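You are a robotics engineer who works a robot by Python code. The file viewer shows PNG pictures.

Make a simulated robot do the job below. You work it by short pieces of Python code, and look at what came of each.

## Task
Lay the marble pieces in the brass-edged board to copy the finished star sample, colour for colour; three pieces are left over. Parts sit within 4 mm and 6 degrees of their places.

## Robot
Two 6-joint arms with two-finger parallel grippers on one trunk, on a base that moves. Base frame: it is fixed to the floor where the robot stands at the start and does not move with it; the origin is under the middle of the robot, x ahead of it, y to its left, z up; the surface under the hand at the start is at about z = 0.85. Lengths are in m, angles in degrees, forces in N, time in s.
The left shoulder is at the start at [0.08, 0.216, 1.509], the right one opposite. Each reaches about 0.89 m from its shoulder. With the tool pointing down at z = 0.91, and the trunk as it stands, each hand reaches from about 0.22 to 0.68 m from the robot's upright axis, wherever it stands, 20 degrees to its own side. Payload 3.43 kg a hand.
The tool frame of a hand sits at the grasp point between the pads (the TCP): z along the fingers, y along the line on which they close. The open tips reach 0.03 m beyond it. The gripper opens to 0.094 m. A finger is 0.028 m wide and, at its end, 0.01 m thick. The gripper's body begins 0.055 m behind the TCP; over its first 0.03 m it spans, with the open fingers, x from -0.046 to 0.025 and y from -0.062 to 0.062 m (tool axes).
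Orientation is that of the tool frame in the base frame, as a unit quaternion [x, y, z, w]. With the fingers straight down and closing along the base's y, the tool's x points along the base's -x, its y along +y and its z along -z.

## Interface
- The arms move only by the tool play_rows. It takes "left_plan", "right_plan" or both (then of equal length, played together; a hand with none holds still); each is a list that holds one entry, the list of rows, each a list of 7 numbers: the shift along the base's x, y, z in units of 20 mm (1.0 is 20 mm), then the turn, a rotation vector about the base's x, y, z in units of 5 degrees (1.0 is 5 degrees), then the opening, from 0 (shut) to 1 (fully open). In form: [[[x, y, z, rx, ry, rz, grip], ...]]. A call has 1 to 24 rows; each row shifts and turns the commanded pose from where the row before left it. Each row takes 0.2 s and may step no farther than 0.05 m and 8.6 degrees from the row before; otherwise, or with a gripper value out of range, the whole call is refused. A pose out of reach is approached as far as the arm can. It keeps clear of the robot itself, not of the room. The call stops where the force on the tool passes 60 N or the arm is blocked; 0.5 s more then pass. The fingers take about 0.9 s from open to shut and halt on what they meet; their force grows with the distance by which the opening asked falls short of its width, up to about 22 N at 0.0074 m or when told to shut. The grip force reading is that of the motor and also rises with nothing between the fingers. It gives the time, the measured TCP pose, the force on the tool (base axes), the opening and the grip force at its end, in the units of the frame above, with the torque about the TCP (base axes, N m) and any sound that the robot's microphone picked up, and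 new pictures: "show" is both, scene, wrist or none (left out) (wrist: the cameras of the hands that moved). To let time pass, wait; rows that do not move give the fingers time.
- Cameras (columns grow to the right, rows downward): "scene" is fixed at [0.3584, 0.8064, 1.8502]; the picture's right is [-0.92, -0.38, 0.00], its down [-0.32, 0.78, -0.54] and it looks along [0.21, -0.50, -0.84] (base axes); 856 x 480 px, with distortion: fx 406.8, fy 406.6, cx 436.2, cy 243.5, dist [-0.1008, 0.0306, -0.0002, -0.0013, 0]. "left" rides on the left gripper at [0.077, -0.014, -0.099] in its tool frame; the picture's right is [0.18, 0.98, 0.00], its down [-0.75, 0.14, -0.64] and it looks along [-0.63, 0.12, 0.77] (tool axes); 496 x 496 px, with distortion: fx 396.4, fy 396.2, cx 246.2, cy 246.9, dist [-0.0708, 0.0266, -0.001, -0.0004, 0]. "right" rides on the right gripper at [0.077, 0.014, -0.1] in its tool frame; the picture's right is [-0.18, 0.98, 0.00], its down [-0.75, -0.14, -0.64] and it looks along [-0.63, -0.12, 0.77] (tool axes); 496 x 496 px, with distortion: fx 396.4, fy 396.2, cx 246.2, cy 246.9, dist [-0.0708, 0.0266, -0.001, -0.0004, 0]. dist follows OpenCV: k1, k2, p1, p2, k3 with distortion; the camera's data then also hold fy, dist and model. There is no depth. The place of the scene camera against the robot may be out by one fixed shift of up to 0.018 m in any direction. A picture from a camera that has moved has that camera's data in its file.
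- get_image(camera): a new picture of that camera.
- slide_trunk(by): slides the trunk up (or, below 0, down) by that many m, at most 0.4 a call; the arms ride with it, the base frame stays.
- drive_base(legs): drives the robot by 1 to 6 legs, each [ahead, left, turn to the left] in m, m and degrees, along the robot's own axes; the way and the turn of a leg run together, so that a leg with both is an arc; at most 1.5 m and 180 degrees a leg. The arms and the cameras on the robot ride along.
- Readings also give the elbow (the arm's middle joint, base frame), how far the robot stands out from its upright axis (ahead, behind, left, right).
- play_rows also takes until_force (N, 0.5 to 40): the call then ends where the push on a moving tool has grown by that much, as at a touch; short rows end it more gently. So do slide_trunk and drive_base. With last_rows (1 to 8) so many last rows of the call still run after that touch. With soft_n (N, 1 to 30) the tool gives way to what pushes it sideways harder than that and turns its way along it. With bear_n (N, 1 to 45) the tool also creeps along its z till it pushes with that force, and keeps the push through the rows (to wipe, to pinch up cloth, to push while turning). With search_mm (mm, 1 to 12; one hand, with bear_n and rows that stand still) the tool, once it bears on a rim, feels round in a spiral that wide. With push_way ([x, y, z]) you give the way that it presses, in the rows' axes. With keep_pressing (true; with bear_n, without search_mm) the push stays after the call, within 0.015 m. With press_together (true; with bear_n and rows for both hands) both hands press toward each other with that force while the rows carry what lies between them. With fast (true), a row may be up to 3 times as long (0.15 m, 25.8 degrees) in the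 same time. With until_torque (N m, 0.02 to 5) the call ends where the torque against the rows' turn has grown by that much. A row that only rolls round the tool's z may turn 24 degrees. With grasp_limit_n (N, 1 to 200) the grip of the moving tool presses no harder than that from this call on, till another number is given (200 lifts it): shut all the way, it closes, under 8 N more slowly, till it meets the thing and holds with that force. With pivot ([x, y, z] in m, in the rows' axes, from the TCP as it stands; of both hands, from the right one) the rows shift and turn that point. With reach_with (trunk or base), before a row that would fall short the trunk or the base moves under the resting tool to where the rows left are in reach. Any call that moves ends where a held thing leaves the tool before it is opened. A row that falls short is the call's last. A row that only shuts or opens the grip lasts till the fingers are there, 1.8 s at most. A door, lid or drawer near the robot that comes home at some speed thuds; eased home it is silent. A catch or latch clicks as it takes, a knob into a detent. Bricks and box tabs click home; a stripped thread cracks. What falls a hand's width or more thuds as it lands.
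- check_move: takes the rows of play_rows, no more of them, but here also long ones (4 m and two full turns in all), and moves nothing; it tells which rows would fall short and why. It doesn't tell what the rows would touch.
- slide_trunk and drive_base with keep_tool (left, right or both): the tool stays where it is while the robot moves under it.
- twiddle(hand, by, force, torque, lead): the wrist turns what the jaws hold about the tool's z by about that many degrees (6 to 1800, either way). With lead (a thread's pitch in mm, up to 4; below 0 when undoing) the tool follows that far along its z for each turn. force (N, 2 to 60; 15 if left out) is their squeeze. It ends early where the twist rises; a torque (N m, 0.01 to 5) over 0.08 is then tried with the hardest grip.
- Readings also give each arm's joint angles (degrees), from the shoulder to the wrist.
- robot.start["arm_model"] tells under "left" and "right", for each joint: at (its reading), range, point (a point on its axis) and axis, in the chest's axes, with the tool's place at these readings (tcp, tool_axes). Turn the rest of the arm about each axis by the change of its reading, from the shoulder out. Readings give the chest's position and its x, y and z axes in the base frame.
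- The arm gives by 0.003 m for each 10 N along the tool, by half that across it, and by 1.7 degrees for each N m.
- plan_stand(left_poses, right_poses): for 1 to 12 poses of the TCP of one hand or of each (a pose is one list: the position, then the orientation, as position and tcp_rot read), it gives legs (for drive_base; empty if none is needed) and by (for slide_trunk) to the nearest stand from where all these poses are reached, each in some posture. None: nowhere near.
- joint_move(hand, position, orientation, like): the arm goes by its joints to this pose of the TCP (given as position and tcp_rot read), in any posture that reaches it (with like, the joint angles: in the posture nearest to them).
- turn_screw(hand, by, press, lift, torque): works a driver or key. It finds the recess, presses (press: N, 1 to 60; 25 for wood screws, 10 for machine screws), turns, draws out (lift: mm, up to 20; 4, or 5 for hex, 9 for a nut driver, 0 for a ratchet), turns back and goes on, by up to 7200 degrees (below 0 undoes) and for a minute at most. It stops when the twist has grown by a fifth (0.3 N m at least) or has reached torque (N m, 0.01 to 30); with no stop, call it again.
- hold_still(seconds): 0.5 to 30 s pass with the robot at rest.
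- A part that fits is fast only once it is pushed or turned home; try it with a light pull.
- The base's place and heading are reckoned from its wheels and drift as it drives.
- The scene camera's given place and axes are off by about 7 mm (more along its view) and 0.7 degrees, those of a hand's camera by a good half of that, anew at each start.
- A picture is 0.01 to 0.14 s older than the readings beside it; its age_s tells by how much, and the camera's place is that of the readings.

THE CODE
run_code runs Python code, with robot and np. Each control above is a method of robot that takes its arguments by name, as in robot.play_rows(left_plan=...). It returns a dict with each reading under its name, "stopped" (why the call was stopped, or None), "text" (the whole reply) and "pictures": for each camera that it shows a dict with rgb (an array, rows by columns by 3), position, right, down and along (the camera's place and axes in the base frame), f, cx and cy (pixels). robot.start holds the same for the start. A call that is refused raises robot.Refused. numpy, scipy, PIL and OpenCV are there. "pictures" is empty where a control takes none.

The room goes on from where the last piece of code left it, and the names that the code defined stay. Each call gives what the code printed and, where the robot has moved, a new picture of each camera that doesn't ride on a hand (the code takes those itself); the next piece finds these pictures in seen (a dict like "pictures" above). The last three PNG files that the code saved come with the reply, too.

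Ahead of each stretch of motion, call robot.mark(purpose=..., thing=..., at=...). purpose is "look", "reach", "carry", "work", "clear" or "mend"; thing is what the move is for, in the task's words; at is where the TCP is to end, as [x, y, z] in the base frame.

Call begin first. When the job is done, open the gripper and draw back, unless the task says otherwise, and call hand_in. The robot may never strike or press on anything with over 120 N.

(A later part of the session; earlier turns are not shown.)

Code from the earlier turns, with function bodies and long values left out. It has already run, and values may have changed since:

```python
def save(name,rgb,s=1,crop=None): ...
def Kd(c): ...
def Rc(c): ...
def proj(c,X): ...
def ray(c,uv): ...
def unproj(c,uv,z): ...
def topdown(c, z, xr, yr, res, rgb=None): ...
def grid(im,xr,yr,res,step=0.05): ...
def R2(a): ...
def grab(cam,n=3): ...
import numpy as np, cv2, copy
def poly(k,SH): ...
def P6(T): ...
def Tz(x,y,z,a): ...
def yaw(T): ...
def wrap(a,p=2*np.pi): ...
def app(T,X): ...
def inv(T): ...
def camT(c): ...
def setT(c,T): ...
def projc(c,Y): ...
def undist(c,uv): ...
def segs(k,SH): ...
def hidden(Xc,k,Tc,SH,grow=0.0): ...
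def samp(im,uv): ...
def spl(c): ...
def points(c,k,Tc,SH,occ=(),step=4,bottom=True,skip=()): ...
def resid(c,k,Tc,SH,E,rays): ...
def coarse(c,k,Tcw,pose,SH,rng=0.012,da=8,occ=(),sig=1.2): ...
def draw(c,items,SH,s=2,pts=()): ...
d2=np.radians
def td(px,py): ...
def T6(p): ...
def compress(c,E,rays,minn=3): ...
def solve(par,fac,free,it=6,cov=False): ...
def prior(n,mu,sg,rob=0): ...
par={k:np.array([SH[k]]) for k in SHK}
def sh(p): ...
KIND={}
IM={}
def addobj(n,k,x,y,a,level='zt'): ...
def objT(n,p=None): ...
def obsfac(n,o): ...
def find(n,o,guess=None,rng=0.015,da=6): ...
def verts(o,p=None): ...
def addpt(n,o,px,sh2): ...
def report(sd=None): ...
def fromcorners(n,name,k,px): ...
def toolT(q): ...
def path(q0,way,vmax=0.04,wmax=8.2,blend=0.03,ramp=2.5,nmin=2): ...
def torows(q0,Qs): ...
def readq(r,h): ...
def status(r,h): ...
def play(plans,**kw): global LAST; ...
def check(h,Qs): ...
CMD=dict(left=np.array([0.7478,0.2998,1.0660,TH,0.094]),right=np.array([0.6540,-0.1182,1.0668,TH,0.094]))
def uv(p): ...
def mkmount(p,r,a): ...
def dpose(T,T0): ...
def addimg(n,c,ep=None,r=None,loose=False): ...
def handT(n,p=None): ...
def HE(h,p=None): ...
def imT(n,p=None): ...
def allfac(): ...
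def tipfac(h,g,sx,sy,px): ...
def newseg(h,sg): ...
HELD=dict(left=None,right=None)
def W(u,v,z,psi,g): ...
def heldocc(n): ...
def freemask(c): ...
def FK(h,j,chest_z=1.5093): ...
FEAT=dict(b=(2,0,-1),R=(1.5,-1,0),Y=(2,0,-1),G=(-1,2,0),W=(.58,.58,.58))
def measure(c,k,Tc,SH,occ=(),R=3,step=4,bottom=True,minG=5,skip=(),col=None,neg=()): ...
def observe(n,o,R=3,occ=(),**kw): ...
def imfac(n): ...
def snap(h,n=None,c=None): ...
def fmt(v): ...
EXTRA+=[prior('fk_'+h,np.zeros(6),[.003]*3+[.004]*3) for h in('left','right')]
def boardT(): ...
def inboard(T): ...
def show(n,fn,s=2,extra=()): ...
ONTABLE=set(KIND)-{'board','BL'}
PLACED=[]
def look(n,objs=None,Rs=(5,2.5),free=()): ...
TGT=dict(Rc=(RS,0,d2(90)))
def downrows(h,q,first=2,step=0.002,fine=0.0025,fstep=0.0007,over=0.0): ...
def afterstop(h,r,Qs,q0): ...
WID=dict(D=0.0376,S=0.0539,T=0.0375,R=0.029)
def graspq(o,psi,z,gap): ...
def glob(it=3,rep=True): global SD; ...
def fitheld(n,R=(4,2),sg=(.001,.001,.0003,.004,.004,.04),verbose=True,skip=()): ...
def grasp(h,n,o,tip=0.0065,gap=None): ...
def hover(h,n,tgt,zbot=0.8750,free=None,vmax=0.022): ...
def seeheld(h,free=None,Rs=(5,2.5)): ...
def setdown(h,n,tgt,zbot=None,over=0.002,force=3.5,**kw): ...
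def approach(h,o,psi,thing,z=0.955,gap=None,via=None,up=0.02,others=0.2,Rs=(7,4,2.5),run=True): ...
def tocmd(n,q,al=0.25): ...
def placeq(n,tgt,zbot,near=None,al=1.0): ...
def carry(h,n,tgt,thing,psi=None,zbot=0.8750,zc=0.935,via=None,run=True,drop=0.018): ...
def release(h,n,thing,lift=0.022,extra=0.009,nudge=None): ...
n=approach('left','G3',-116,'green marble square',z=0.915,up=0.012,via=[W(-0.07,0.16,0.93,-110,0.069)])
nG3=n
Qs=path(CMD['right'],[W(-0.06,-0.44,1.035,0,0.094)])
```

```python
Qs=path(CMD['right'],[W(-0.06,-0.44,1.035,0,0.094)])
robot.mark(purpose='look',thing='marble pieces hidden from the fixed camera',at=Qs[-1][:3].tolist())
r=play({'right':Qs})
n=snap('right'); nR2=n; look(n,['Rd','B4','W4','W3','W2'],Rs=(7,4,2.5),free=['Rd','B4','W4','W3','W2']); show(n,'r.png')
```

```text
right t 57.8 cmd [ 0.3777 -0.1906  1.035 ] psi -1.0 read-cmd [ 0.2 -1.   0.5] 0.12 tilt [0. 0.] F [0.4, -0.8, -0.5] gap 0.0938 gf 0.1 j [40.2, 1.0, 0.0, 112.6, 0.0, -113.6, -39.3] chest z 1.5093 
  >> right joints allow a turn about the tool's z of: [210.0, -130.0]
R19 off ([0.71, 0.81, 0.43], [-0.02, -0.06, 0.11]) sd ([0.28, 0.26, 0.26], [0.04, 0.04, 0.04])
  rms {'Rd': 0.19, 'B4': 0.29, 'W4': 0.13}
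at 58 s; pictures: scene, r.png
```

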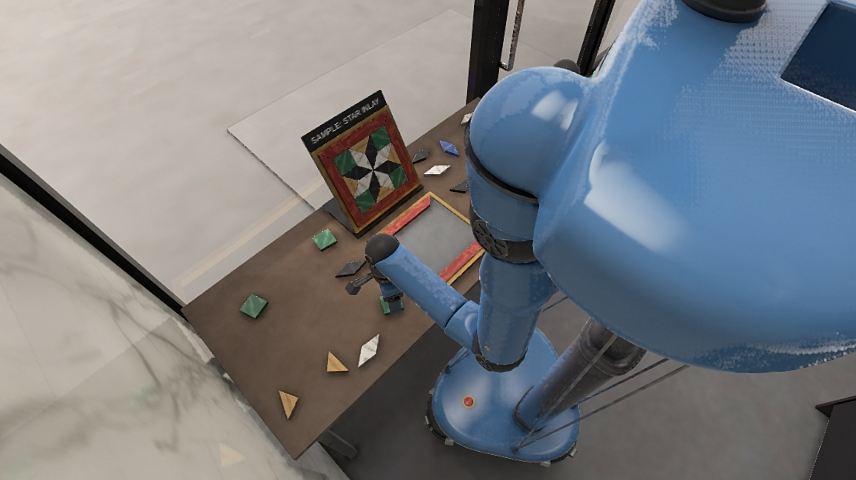

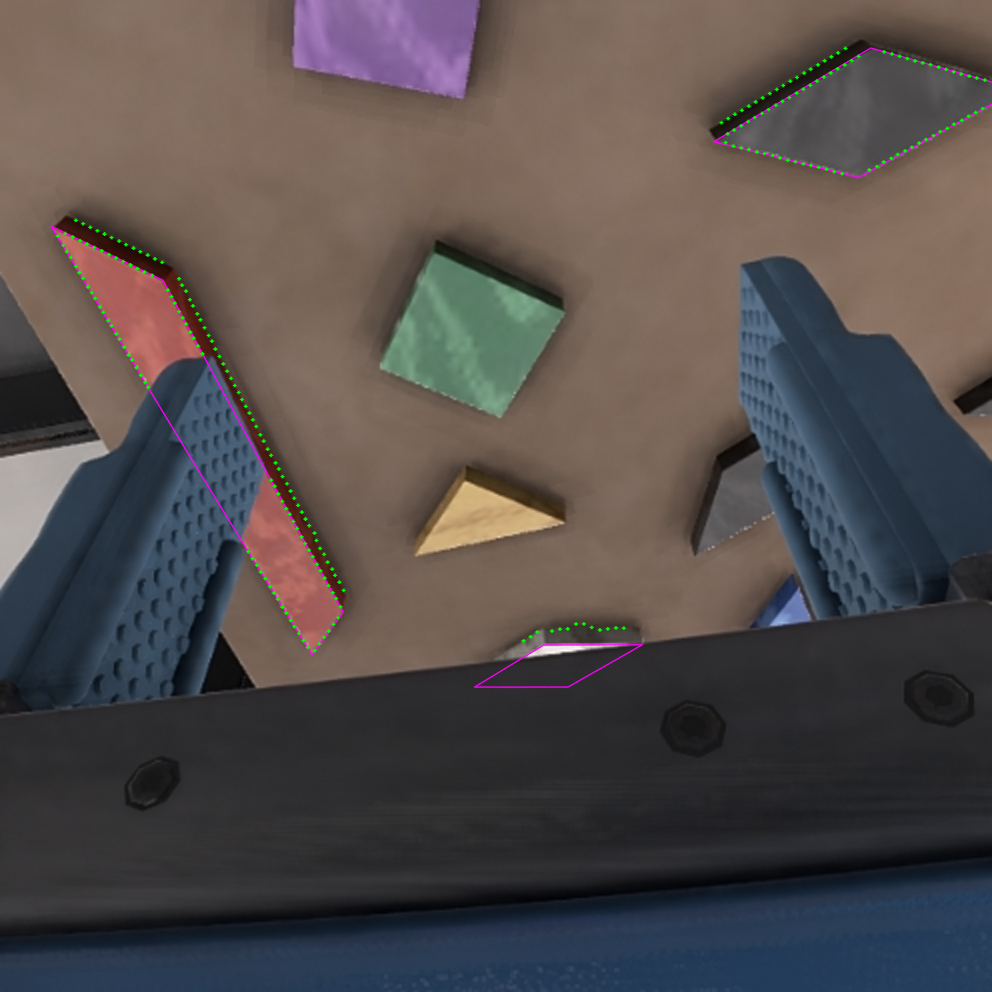

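```python
X=fromcorners(n,'G4','S',[(436,253),(564,313),(501,417),(380,367)]); addobj('G4','S',*X.mean(0),np.arctan2(*(X[1]-X[0])[::-1]))
X=fromcorners(n,'Y4','T',[(414,555),(566,522),(467,480)]); m=(X[0]+X[1])/2; dv=X[2]-m; addobj('Y4','T',*((m+X[2])/2),np.arctan2(dv[1],dv[0])-np.pi/2); print(np.linalg.norm(X[0]-X[1]),np.linalg.norm(dv))
X=fromcorners(n,'B5','D',[(694,555),(722,470)]); e=(X[1]-X[0]); e/=np.linalg.norm(e)
for sg in (1,-1):
    dv=R2(sg*np.pi/8)@e; print(sg,X[0]+dv*0.049,uv(X[0]+dv*0.049))
dv=R2(np.pi/8)@e; 
cands=[(X[0]+R2(sg*np.pi/8)@e*0.049,R2(sg*np.pi/8)@e) for sg in(1,-1)]; c_,dv=max(cands,key=lambda t:uv(t[0])[1]); addobj('B5','D',*c_,np.arctan2(dv[1],dv[0]))
for o in ['G4','Y4','B5']: par['o_'+o]=find(n,o,rng=0.004,da=6); ONTABLE.add(o)
for m in ['R0','R1']: observe(m,'B5',R=5)
glob(3,False)
for m in ['R0','R1',n]: observe(m,'B5',R=2.5)
glob(3)
for o in ['G4','Y4','B5','Rd','B4','Y3','W2','B2','W3','W4']: print(o,uv(par['o_'+o]).round(3),'yaw-rel %.1f'%np.degrees(wrap(par['o_'+o][2]-par['o_board'][2])))
print('purple',[uv(p).round(3) for p in fromcorners(n,'','',[(293,68),(465,98)])],'black tri',[uv(p).round(3) for p in fromcorners('L0','','',[(82,326),(42,209)])])
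show(n,'l.png')
n=approach('right','Rd',0,'red marble strip',up=0); show(n,'r.png')
```

```text
0.07456050474834178 0.036882155754337204
1 [ 0.54377362 -0.19731932] [ 0.09585284 -0.38237191]
-1 [ 0.56645652 -0.16745363] [ 0.1053163  -0.34608257]
R19 G4 shift mm [0.2 0.2] deg 1.5 10
R19 Y4 shift mm [ 0.2 -0.5] deg 1.5 10
R19 B5 shift mm [ 0.2 -0.5] deg 1.5 10
cost 514.3
Wd [37.48] ; Ws [53.88] ; Ht [37.61] ; Wr [28.92] ; Lr [244.97] ; t [11.4] ; Si [124.47] ; So [136.27] ; hb [4.06] ; zt [850.13] ; zf [860.15] ; 
he_left [-2.45 -0.69  1.08] [ 0.106 -0.279 -0.066] 
he_right [ 2.4  -1.32  2.04] [-0.064  0.071  0.187] 
he_scene [-8.15 -6.8  -6.91] [0.315 1.551 0.895] 
ep0 [-0.0036 -0.0019 -0.0085] board [0.6021 0.1925] -22.6
G4 [ 0.011 -0.46 ] yaw-rel 53.0
Y4 [ 0.097 -0.474] yaw-rel 95.7
B5 [ 0.107 -0.348] yaw-rel 143.3
Rd [ 0.059 -0.575] yaw-rel 3.2
B4 [-0.047 -0.316] yaw-rel 90.0
Y3 [-0.026 -0.212] yaw-rel 77.3
W2 [ 0.185 -0.222] yaw-rel 67.7
B2 [ 0.272 -0.236] yaw-rel 92.5
W3 [ 0.283 -0.501] yaw-rel 91.6
W4 [ 0.217 -0.453] yaw-rel 101.6
purple [array([-0.094, -0.494]), array([-0.075, -0.443])] black tri [array([ 0.097, -0.19 ]), array([ 0.054, -0.217])]
7 rows; psi 3.2; every row is in reach
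right t 59.6 cmd [ 0.4355 -0.3607  0.955 ] psi 2.2 read-cmd [-1.1 -0.2  0.5] -0.03 tilt [0.13 0.09] F [-0.4, 0.7, -0.8] gap 0.0436 gf 0.0 j [43.4, 29.8, 0.0, 57.3, 0.0, -87.1, -45.7] chest z 1.5093 
  >> right joints allow a turn about the tool's z of: [210.0, -120.0]
R20 off ([-1.04, -0.06, -0.36], [-0.01, -0.02, 0.1]) sd ([0.12, 0.1, 0.15], [0.04, 0.04, 0.03])
  rms {'Y4': 0.03, 'W4': 0.12, 'G4': 0.11, 'Rd': 0.33}
at 60 s; pictures: scene, l.png, r.png
```

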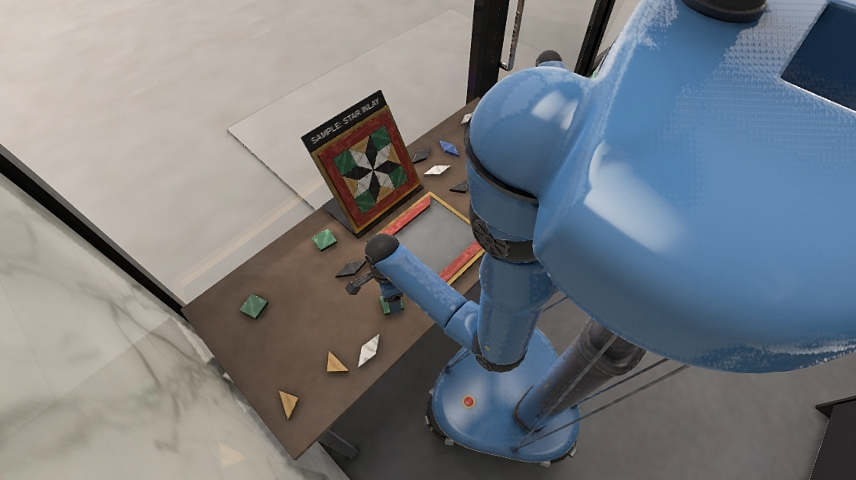

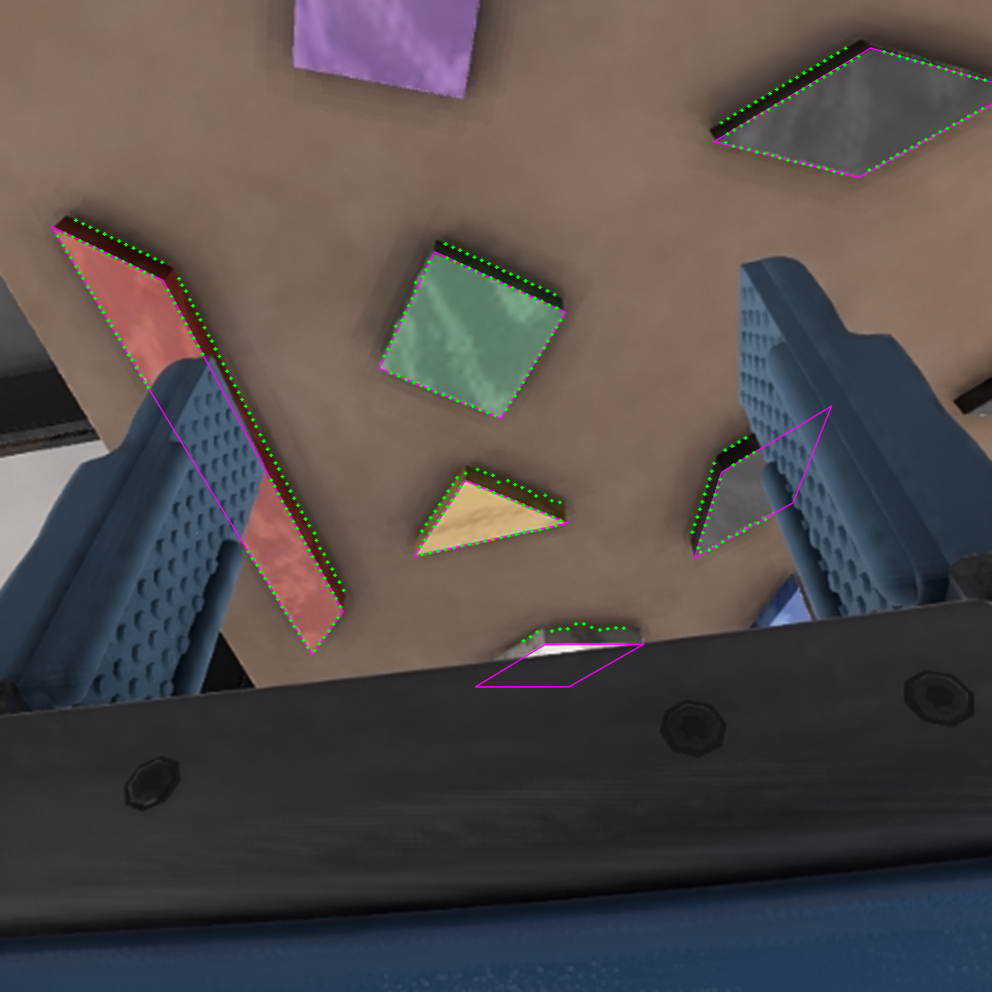

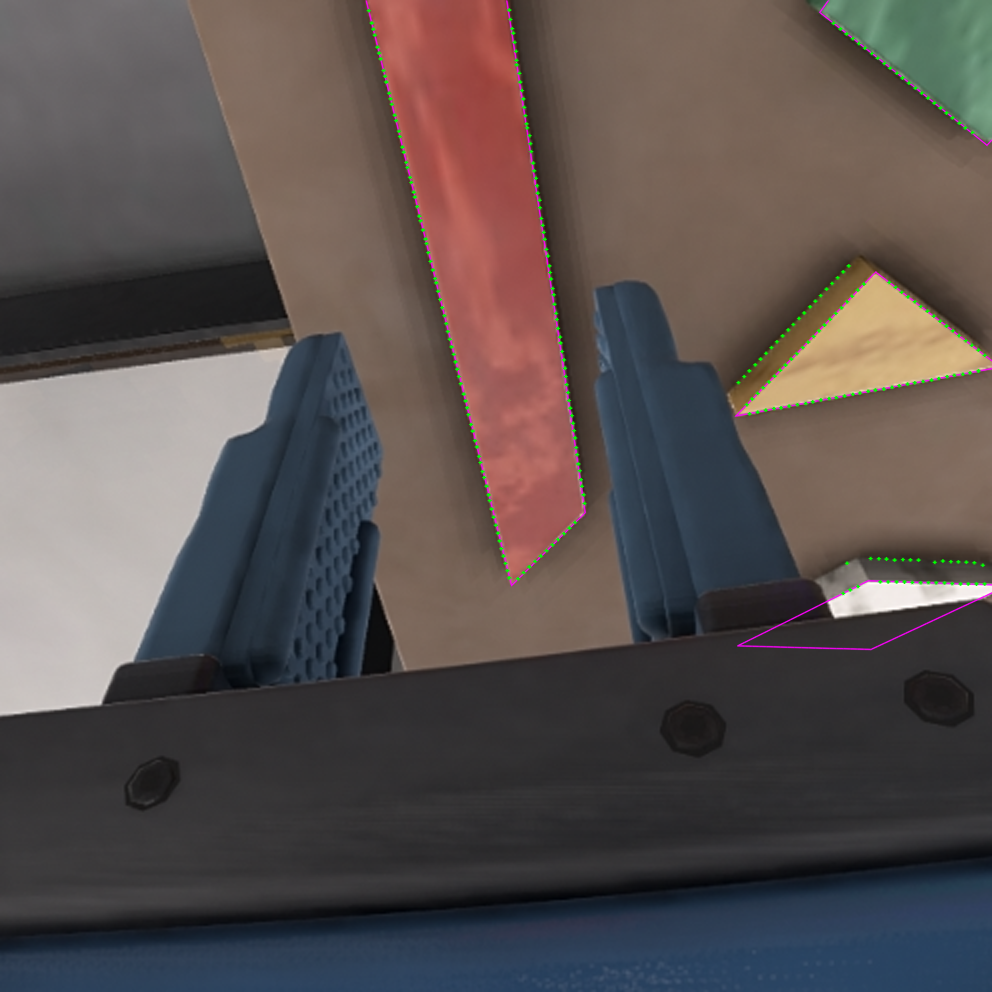

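```python
glob(3)
q=graspq('Rd',0,0.8865,0.044); print(check('right',path(CMD['right'],[q])))
def ik(h,q,cz):
    s=np.array([0.2180,0.3476])+R2(d2(-21.64))@[0.0796,0.2157 if h=='left' else -0.2157]
    r=np.linalg.norm(q[:2]-s); hh=cz-q[2]-0.205; D=np.hypot(r,hh); L1_,L2_=0.3643,0.3197
    if D>L1_+L2_: return round(r,3),round(D,3),None
    al=np.arctan2(r,hh)-np.arccos((L1_**2+D*D-L2_**2)/(2*L1_*D)); el=np.array([np.sin(al),-np.cos(al)])*L1_
    f=np.array([r,-hh])-el; return round(r,3),round(D,3),round(-(96.5+np.degrees(np.arctan2(f[1],f[0]))),1)
for cz in (1.509,1.44,1.40,1.37):
    print(cz,{o:ik('left' if uv(par['o_'+o])[1]>0 else 'right',np.r_[par['o_'+o][:2],0.8875],cz)[1] for o in ['Rd','G1','G2','B1','Y4','B5','W2','B2','W4','W3']})
    print('   pitch at z=.935',[ik('left',W(u,v,0.935,0,0),cz)[2] for u,v in [(-.067,.067),(-.075,0),(-.11,.34),(-.057,.21),(0,0)]])
```

```text
cost 541.7
Wd [37.48] ; Ws [53.9] ; Ht [37.6] ; Wr [28.94] ; Lr [244.81] ; t [11.39] ; Si [124.46] ; So [136.26] ; hb [4.06] ; zt [850.15] ; zf [860.18] ; 
he_left [-2.47 -0.69  1.06] [ 0.109 -0.272 -0.064] 
he_right [ 2.11 -1.5   2.01] [-0.125  0.183  0.154] 
he_scene [-8.18 -7.21 -6.87] [0.296 1.551 0.89 ] 
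ep0 [-0.0035 -0.0019 -0.0086] board [0.6021 0.1925] -22.6
every row is in reach
1.509 {'Rd': np.float64(0.672), 'G1': np.float64(0.734), 'G2': np.float64(0.709), 'B1': np.float64(0.606), 'Y4': np.float64(0.649), 'B5': np.float64(0.618), 'W2': np.float64(0.663), 'B2': np.float64(0.733), 'W4': np.float64(0.727), 'W3': np.float64(0.794)}
   pitch at z=.935 [np.float64(-95.6), np.float64(-95.6), np.float64(-94.8), np.float64(-95.3), np.float64(-94.1)]
1.44 {'Rd': np.float64(0.632), 'G1': np.float64(0.697), 'G2': np.float64(0.671), 'B1': np.float64(0.561), 'Y4': np.float64(0.607), 'B5': np.float64(0.574), 'W2': np.float64(0.622), 'B2': np.float64(0.697), 'W4': np.float64(0.69), 'W3': np.float64(0.76)}
   pitch at z=.935 [np.float64(-108.1), np.float64(-107.9), np.float64(-107.4), np.float64(-107.8), np.float64(-106.3)]
1.4 {'Rd': np.float64(0.611), 'G1': np.float64(0.678), 'G2': np.float64(0.651), 'B1': np.float64(0.537), 'Y4': np.float64(0.585), 'B5': np.float64(0.551), 'W2': np.float64(0.6), 'B2': np.float64(0.678), 'W4': np.float64(0.671), 'W3': np.float64(0.743)}
   pitch at z=.935 [np.float64(-115.5), np.float64(-115.2), np.float64(-115.1), np.float64(-115.4), np.float64(-113.2)]
1.37 {'Rd': np.float64(0.596), 'G1': np.float64(0.665), 'G2': np.float64(0.637), 'B1': np.float64(0.521), 'Y4': np.float64(0.57), 'B5': np.float64(0.534), 'W2': np.float64(0.586), 'B2': np.float64(0.664), 'W4': np.float64(0.657), 'W3': np.float64(0.731)}
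   pitch at z=.935 [np.float64(-121.3), np.float64(-120.7), np.float64(-121.1), np.float64(-121.3), np.float64(-118.4)]
at 60 s; pictures: scene
```

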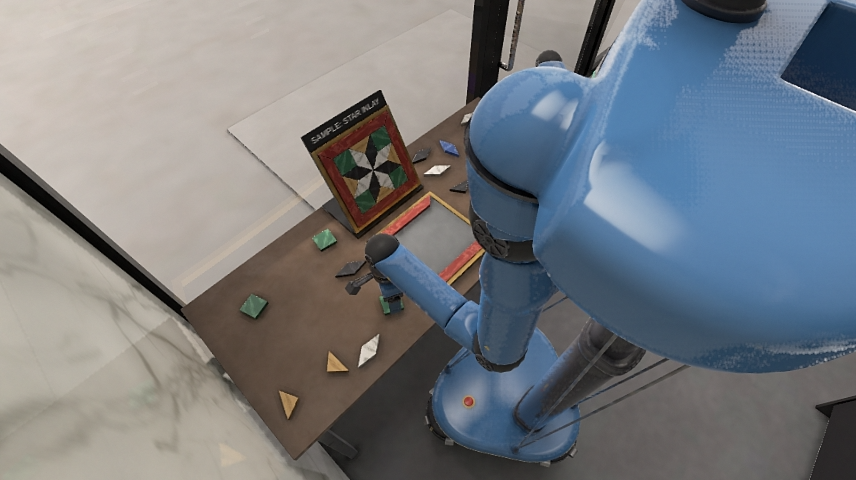

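```python
n=grasp('right',n,'Rd'); show(n,'l.png')
assert abs(LAST['right_finger_gap']-0.0287)<0.001
TGT['Rd']=(0,-0.1093,0)
q0=CMD['right']; Qs=path(q0,[q0+[0,0,0.05,0,0],W(0,-0.19,0.96,0,0)],blend=0.03,vmax=0.036); print(check('right',Qs))
robot.mark(purpose='carry',thing='red marble strip',at=W(0,-0.1093,0.896,0,0)[:3].tolist())
r=play({'right':Qs})
n=snap('right'); fitheld(n); look(n,['board']+PLACED+['W2','Y3'],Rs=(6,4,2.5),free=PLACED+['W2','Y3']); show(n,'r.png'); print({o:inboard(objT(o)).tolist() for o in PLACED})
```

```text
right t 62.1 cmd [ 0.4361 -0.3604  0.887 ] psi 2.2 read-cmd [ 0.  -2.4  2.3] -0.01 tilt [0.15 0.21] F [-0.5, 0.7, 0.2] gap 0.0285 gf 22.1 j [43.4, 36.0, 0.0, 33.9, 0.1, -70.0, -45.7] chest z 1.5093 
  >> right joints allow a turn about the tool's z of: [210.0, -120.0]
R21 off ([-0.44, -0.81, 0.39], [0.11, -0.06, 0.1]) sd ([0.15, 0.1, 0.18], [0.05, 0.05, 0.04])
  rms {'Y4': 0.13, 'G4': 0.12}
held Rd moved ([-0.0, -0.54, -0.0], [0.0, -0.03, -0.04]) size +0.06 edges [1 3] rms 0.03 | pos [ -0.27   0.03 -25.89] tilt [-0.01  0.12] yaw -0.11
every row is in reach
right t 65.5 cmd [0.5291 0.0171 0.96  ] psi -1.0 read-cmd [-1.9 -0.4  0.3] 0.00 tilt [-0.27 -0.18] F [-0.4, -0.2, -1.7] gap 0.0285 gf 22.0 j [-4.3, -4.0, 0.0, 104.5, -0.2, -100.6, 5.2] chest z 1.5093 
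  >> right joints allow a turn about the tool's z of: [160.0, -170.0]
held Rd moved ([0.0, -0.49, 0.02], [-0.0, -0.03, 0.01]) size +0.14 edges [1 3] rms 0.05 | pos [ -0.27   0.09 -25.87] tilt [-0.01  0.12] yaw -0.05
R22 off ([-1.71, -0.0, -0.13], [-0.18, 0.17, -0.0]) sd ([0.17, 0.1, 0.2], [0.05, 0.04, 0.03])
  rms {'board': 0.18, 'Rcp': 0.23, 'Y3': 0.23}
{'Rcp': [109.24, -0.34, 90.0], 'Rbp': [-0.06, 108.53, 179.98], 'Rap': [-109.26, 0.07, -90.12]}
at 66 s; pictures: scene, l.png, r.png
```

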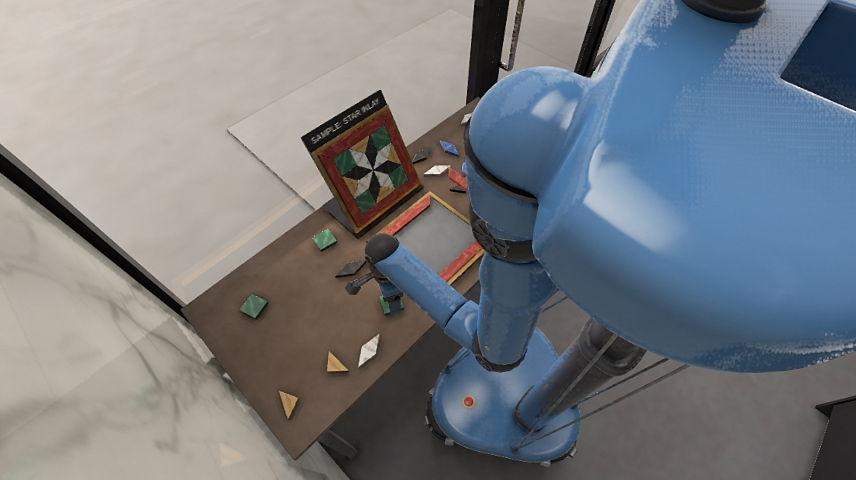

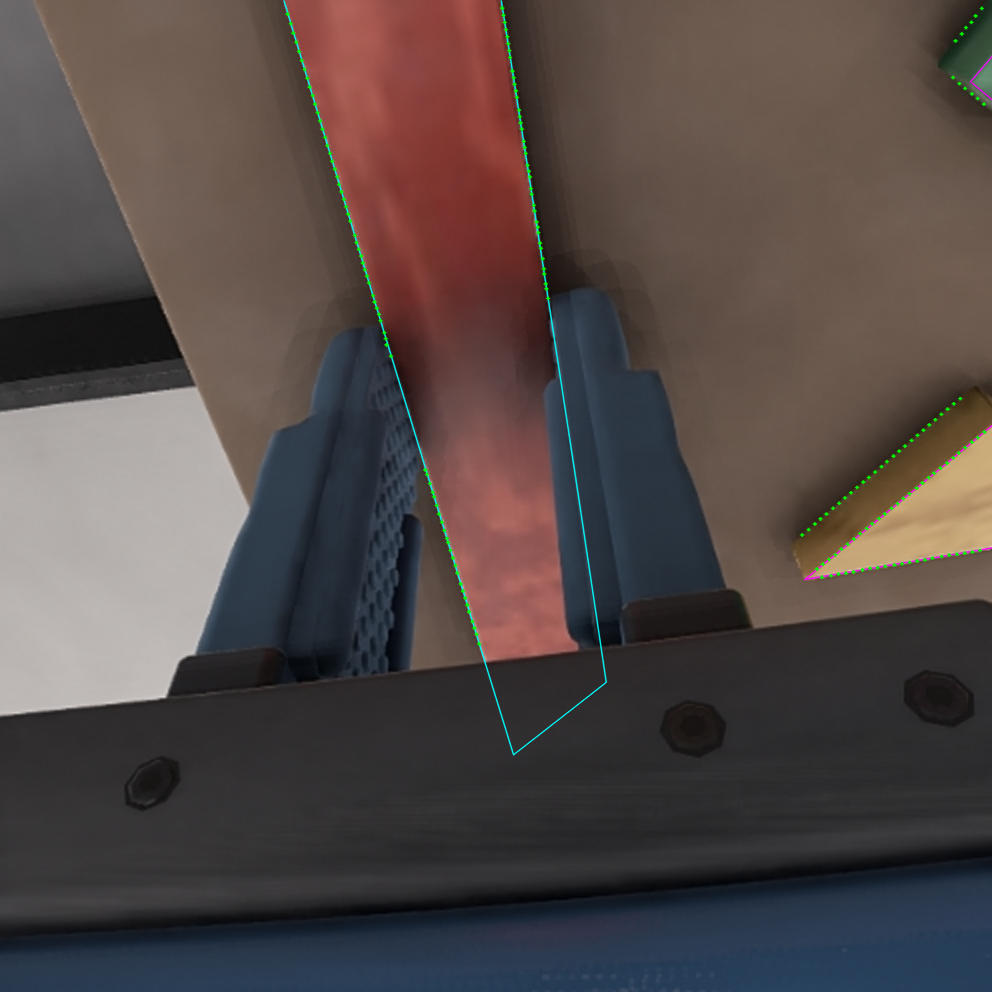

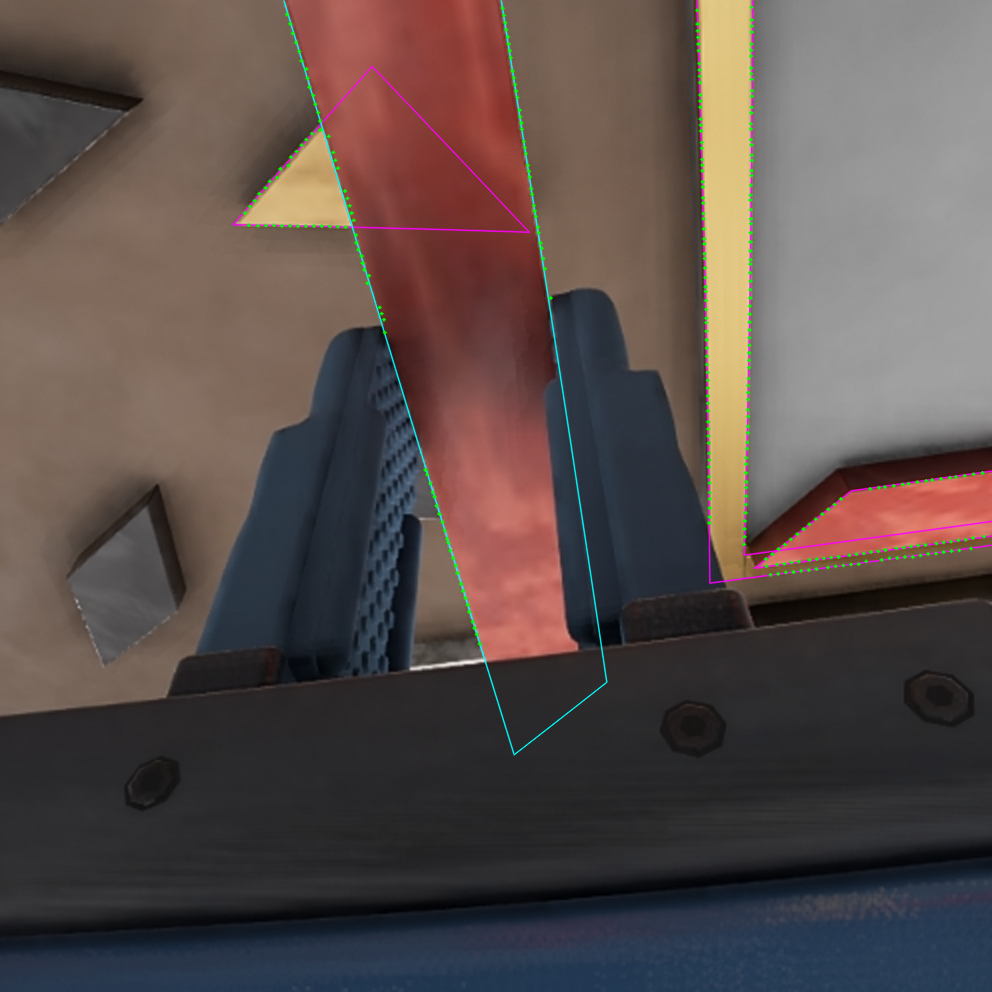

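```python
def look(n,objs=None,Rs=(5,2.5),free=(),quiet=False):
    h=IM[n]['c']['cam']; ho=heldocc(n); objs=objs or ['board']+PLACED
    for R in Rs:
        Wc=inv(imT(n)); occ0=[(p,(KIND[p],Wc@objT(p),0.0)) for p in PLACED]
        for o in objs:
            occ=ho+[t for p,t in occ0 if p!=o]
            observe(n,o,R=R,occ=occ,bottom=(R<3 and o!='board'),skip=(7,) if (o in PLACED and KIND[o]=='R') else (),**({'neg':NEG(o)} if o[0]=='B' and o in PLACED else {}))
        fo=[o for o in free if o in IM[n]['obs']]
        F=[obsfac(n,o) for o in IM[n]['obs']]+imfac(n)+[obsfac(m,o) for o in fo for m in IM if m!=n and o in IM[m]['obs']]+[prior('o_'+o,PRI.get(o,par['o_'+o].copy()),[.0008,.0008,.012] if o in PRI else [.003,.003,.05],3) for o in fo]
        cost,sd=solve(par,F,['i_'+n]+['o_'+o for o in fo],5,True)
    if not quiet:
        print(n,'off',fmt(par['i_'+n]),'sd',fmt(sd['i_'+n])[0])
        print('  rms',{o:round(float(np.sqrt(np.mean((obsfac(n,o)[0](par)/IM[n]['obs'][o][2])**2))),2) for o in IM[n]['obs']})
NEG=lambda o:()
PRI={o:par['o_'+o].copy() for o in PLACED}
look(n,['board']+PLACED+['B4','B5','Y3'],Rs=(3,2.5),free=PLACED+['B4','B5','Y3']); glob(3); print({o:inboard(objT(o)).tolist() for o in PLACED}); fitheld(n)
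q=placeq(n,TGT['Rd'],0.8750,al=0.2); mid=q+[0,0,0.03,0,0]
Qs=path(CMD['right'],[mid,q],vmax=0.025,blend=0.03); r=play({'right':np.r_[Qs,Qs[-1:]]})
n=seeheld('right'); show(n,'r.png')
```

```text
R22 off ([-1.98, 0.09, 0.11], [-0.21, 0.16, 0.0]) sd [0.11, 0.08, 0.12]
  rms {'board': 0.18, 'Rcp': 0.19, 'Y3': 0.28, 'B4': 0.18, 'B5': 0.32}
cost 606.4
Wd [37.51] ; Ws [53.9] ; Ht [37.71] ; Wr [28.94] ; Lr [244.89] ; t [11.42] ; Si [124.52] ; So [136.3] ; hb [4.11] ; zt [850.16] ; zf [860.21] ; 
he_left [-2.49 -0.69  1.04] [ 0.103 -0.267 -0.074] 
he_right [ 2.3  -1.65  2.03] [-0.182  0.116  0.155] 
he_scene [-7.94 -6.98 -7.19] [0.311 1.543 0.886] 
ep0 [-0.0038 -0.0019 -0.0087] board [0.6021 0.1924] -22.58
{'Rcp': [109.32, -0.46, 89.94], 'Rbp': [-0.01, 108.62, 179.96], 'Rap': [-109.25, 0.19, -90.14]}
held Rd moved ([-0.0, -0.47, 0.02], [-0.0, -0.03, -0.03]) size +0.16 edges [1 3] rms 0.05 | pos [ -0.27   0.1  -25.87] tilt [-0.    0.13] yaw -0.09
right t 67.4 cmd [0.5614 0.0917 0.9122] psi -0.9 read-cmd [-0.6 -0.8  1.8] -0.09 tilt [-0.16 -0.2 ] F [1.0, 0.2, -1.9] gap 0.0285 gf 22.0 j [-17.6, -1.0, 0.0, 92.8, -0.2, -92.0, 18.6] chest z 1.5093 
  >> right joints allow a turn about the tool's z of: [150.0, -190.0]
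held Rd moved ([0.0, -0.2, -0.11], [0.02, -0.04, 0.02]) size -0.39 edges [1 3] rms 0.03 | pos [ -0.27   0.37 -26.  ] tilt [-0.02  0.1 ] yaw -0.05
R23 off ([-1.05, -0.39, 0.98], [-0.15, 0.17, -0.1]) sd [0.28, 0.2, 0.28]
  rms {'board': 0.0, 'Rcp': 0.05}
held at [-0.0000e+00 -1.0913e+02 -8.0000e-02] underside 0.8758 tilt [0.19 0.25] tips 0.8832
at 67 s; pictures: scene, r.png
```

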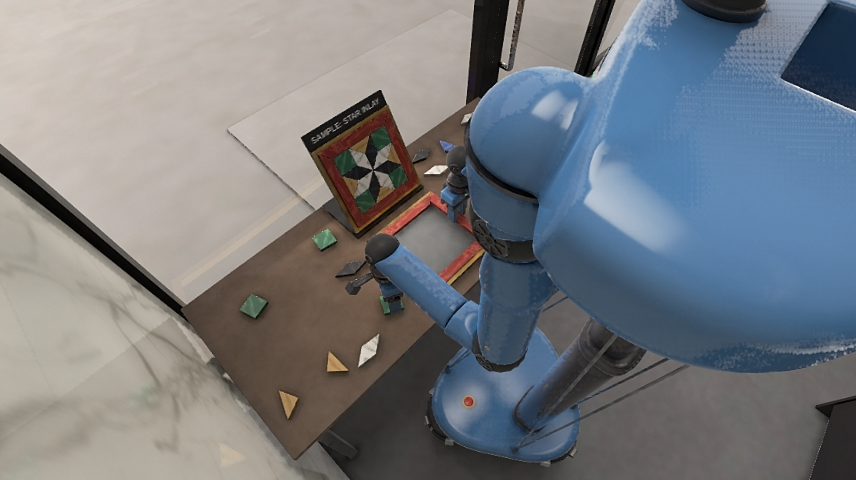

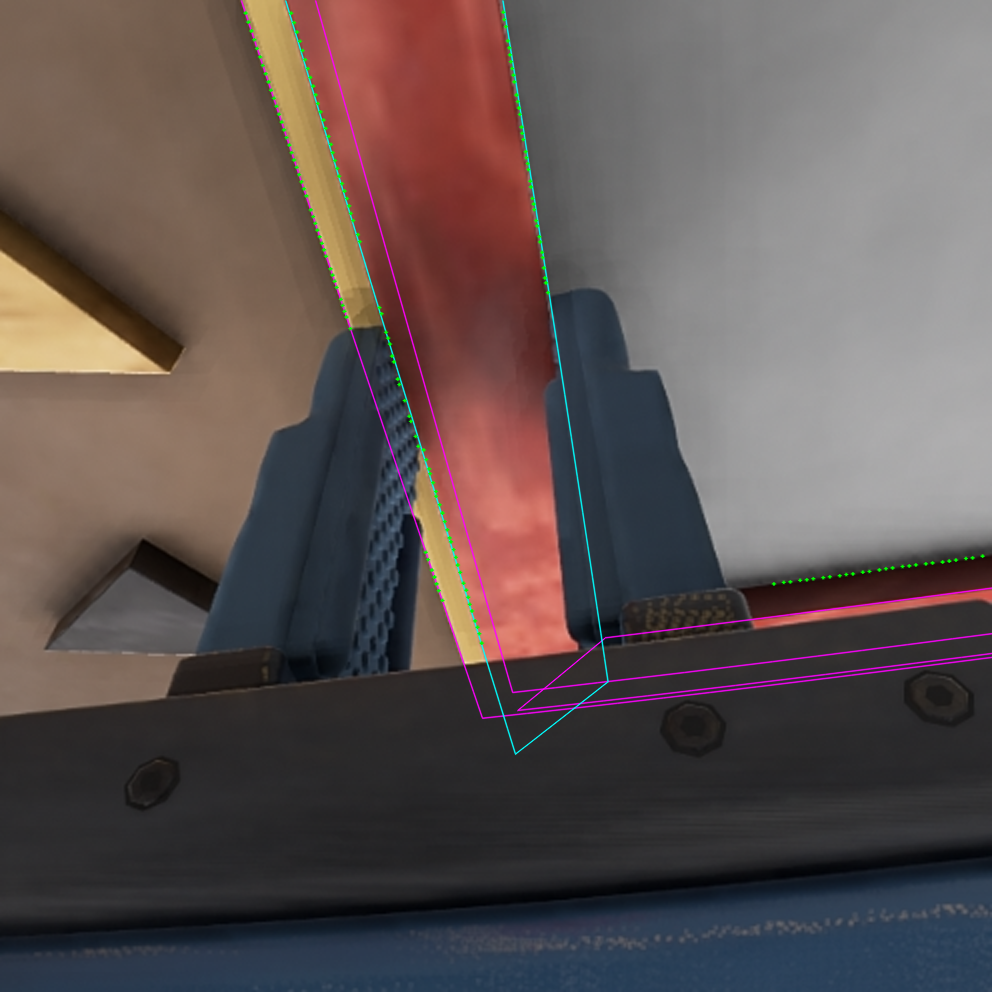

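```python
FEAT['R']=(1.2,-1,-0.1)
fitheld(n)
n=setdown('right',n,(-0.0002,-0.1092,0),step=0.0025,over=0.0015); show(n,'r.png')
save('s.png',grab('scene',2)['rgb'],6,(360,180,490,310))
```

```text
held Rd moved ([0.0, -0.39, -0.11], [0.02, -0.06, -0.03]) size -0.38 edges [1 3] rms 0.03 | pos [ -0.27   0.18 -25.99] tilt [-0.03  0.11] yaw -0.10
step mm [ -0.14   0.19 -15.59] deg 0.12
right t 70.4 cmd [0.5613 0.0918 0.8951] psi -0.8 read-cmd [-0.9 -0.9  2.1] -0.10 tilt [0. 0.] F [0.0, 0.6, -2.3] gap 0.0285 gf 21.6 j [-17.4, -0.9, 0.0, 89.9, 0.0, -89.0, 18.2] chest z 1.5093 STOP: stopped in row 12 (right hand): the force on the tool changed by as much as was asked; the commanded pose now lies on the row's line, as far along as the tool got
  >> right joints allow a turn about the tool's z of: [150.0, -190.0] | stopped in row 12 (right hand): the force on the tool changed by as much as was asked; the commanded pose now lies on the row's line, as far along as the tool got
cmd now [ 0.5613  0.0918  0.8975 -0.3907  0.    ]
torque [0.03, -0.03, 0.03]
held Rd moved ([0.0, -0.46, -0.1], [0.02, -0.08, -0.04]) size -0.34 edges [1 3] rms 0.06 | pos [ -0.27   0.11 -25.98] tilt [-0.06  0.11] yaw -0.11
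R24 off ([-1.6, -0.85, 0.03], [-0.01, 0.02, -0.07]) sd [0.39, 0.21, 0.4]
  rms {'board': 0.01}
held at [-4.9000e-01 -1.0982e+02  2.0000e-02] underside 0.8601 tilt [0.01 0.13] tips 0.8675
at 70 s; pictures: scene, r.png, s.png
```

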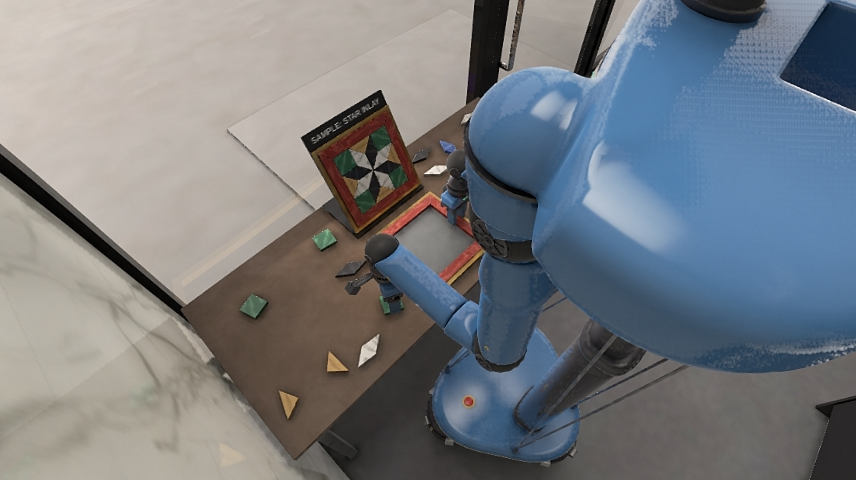

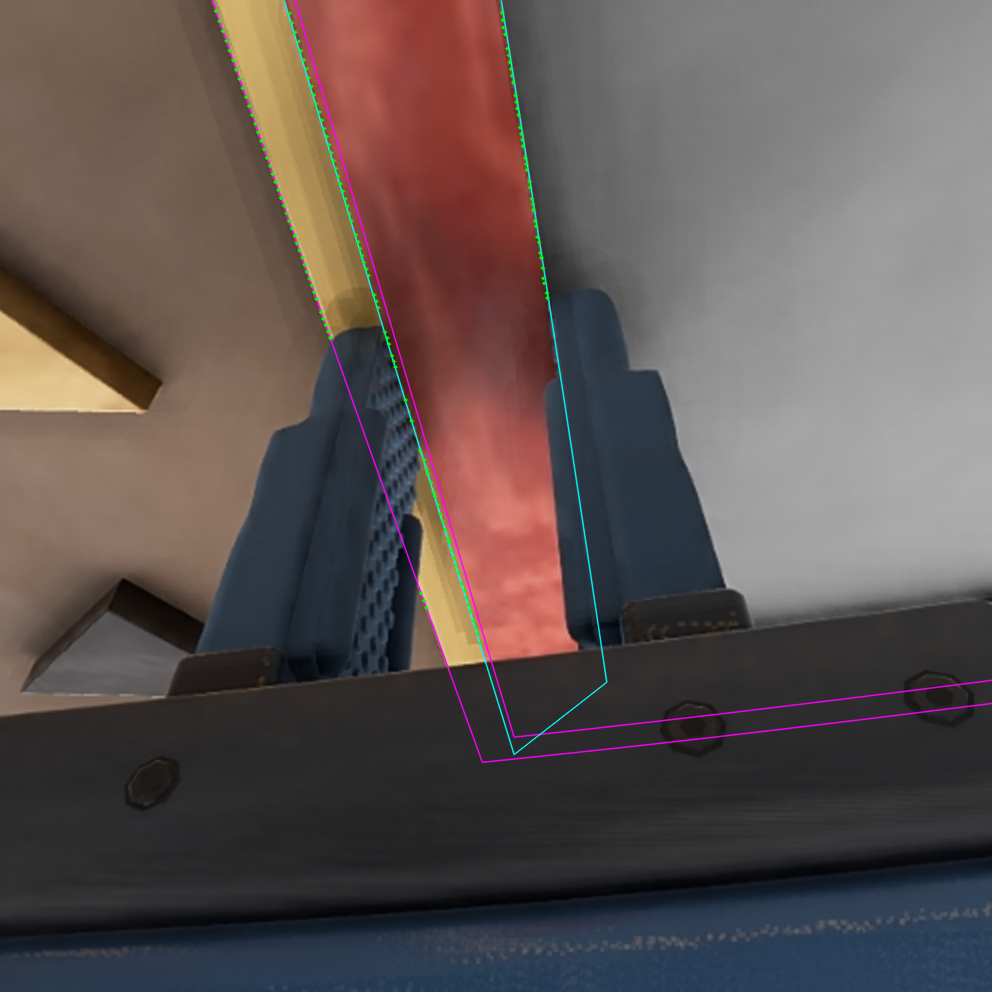

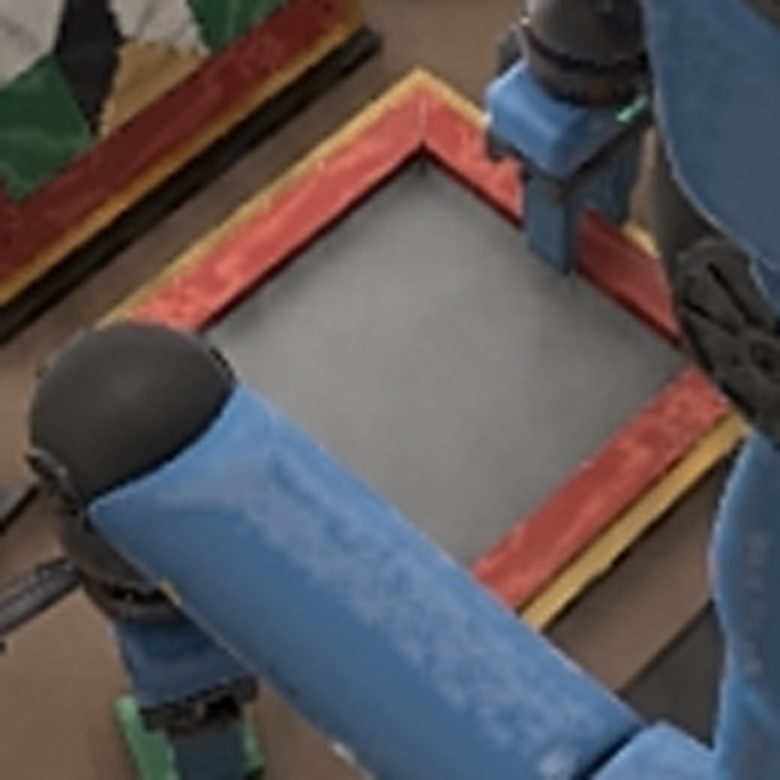

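```python
r=release('right',n,'red marble strip'); PRI['Rdp']=par['o_Rdp'].copy()
nG4=approach('right','G4',53,'green marble square',z=0.915,up=0.008); show(nG4,'r.png')
robot.mark(purpose='reach',thing='green marble square',at=[*par['o_G3'][:2].tolist(),0.8875])
n=grasp('left',nG3,'G3',tip=0.0073); show(n,'l.png')
```

```text
right t 72.0 cmd [0.5613 0.0918 0.9195] psi -0.8 read-cmd [-1.5 -1.4  1.5] -0.10 tilt [0. 0.] F [-0.5, -0.6, -0.6] gap 0.0373 gf 0.1 j [-17.4, -1.2, 0.0, 94.2, 0.0, -93.1, 18.2] chest z 1.5093 
  >> right joints allow a turn about the tool's z of: [150.0, -190.0]
11 rows; psi 53.0; every row is in reach
right t 74.7 cmd [ 0.4356 -0.2362  0.915 ] psi 52.1 read-cmd [-2.5 -1.  -0.6] 0.02 tilt [-0.06  0.22] F [0.0, -0.5, 0.2] gap 0.0689 gf 0.0 j [36.5, 10.1, 0.0, 79.8, 0.1, -90.1, -88.6] chest z 1.5093 
  >> right joints allow a turn about the tool's z of: [260.0, -80.0]
R25 off ([-2.58, -0.14, 0.23], [0.24, 0.06, -0.08]) sd [0.08, 0.06, 0.11]
  rms {'B4': 1.11, 'Y4': 0.12, 'G4': 0.14}
left t 77.0 cmd [0.6311 0.4132 0.8875] psi -117.4 read-cmd [-1.7 -1.6 -1.4] -0.11 tilt [-0.15  0.07] F [0.0, -0.9, 0.6] gap 0.0537 gf 21.8 j [-0.6, -11.4, 0.0, 98.4, 0.0, -87.0, -116.9] chest z 1.5093 
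  >> left joints allow a turn about the tool's z of: [50.0, -290.0]
L26 off ([-0.52, -1.56, -0.65], [-0.01, 0.05, -0.07]) sd [0.42, 0.42, 0.42]
  rms {}
held G3 moved ([0.46, 0.08, -0.15], [-0.13, 0.04, 0.2]) size -0.18 edges [0 1 2 3] rms 0.30 | pos [ -1.24   0.05 -25.46] tilt [-0.   -0.16] yaw -179.73
at 77 s; pictures: scene, r.png, l.png
```

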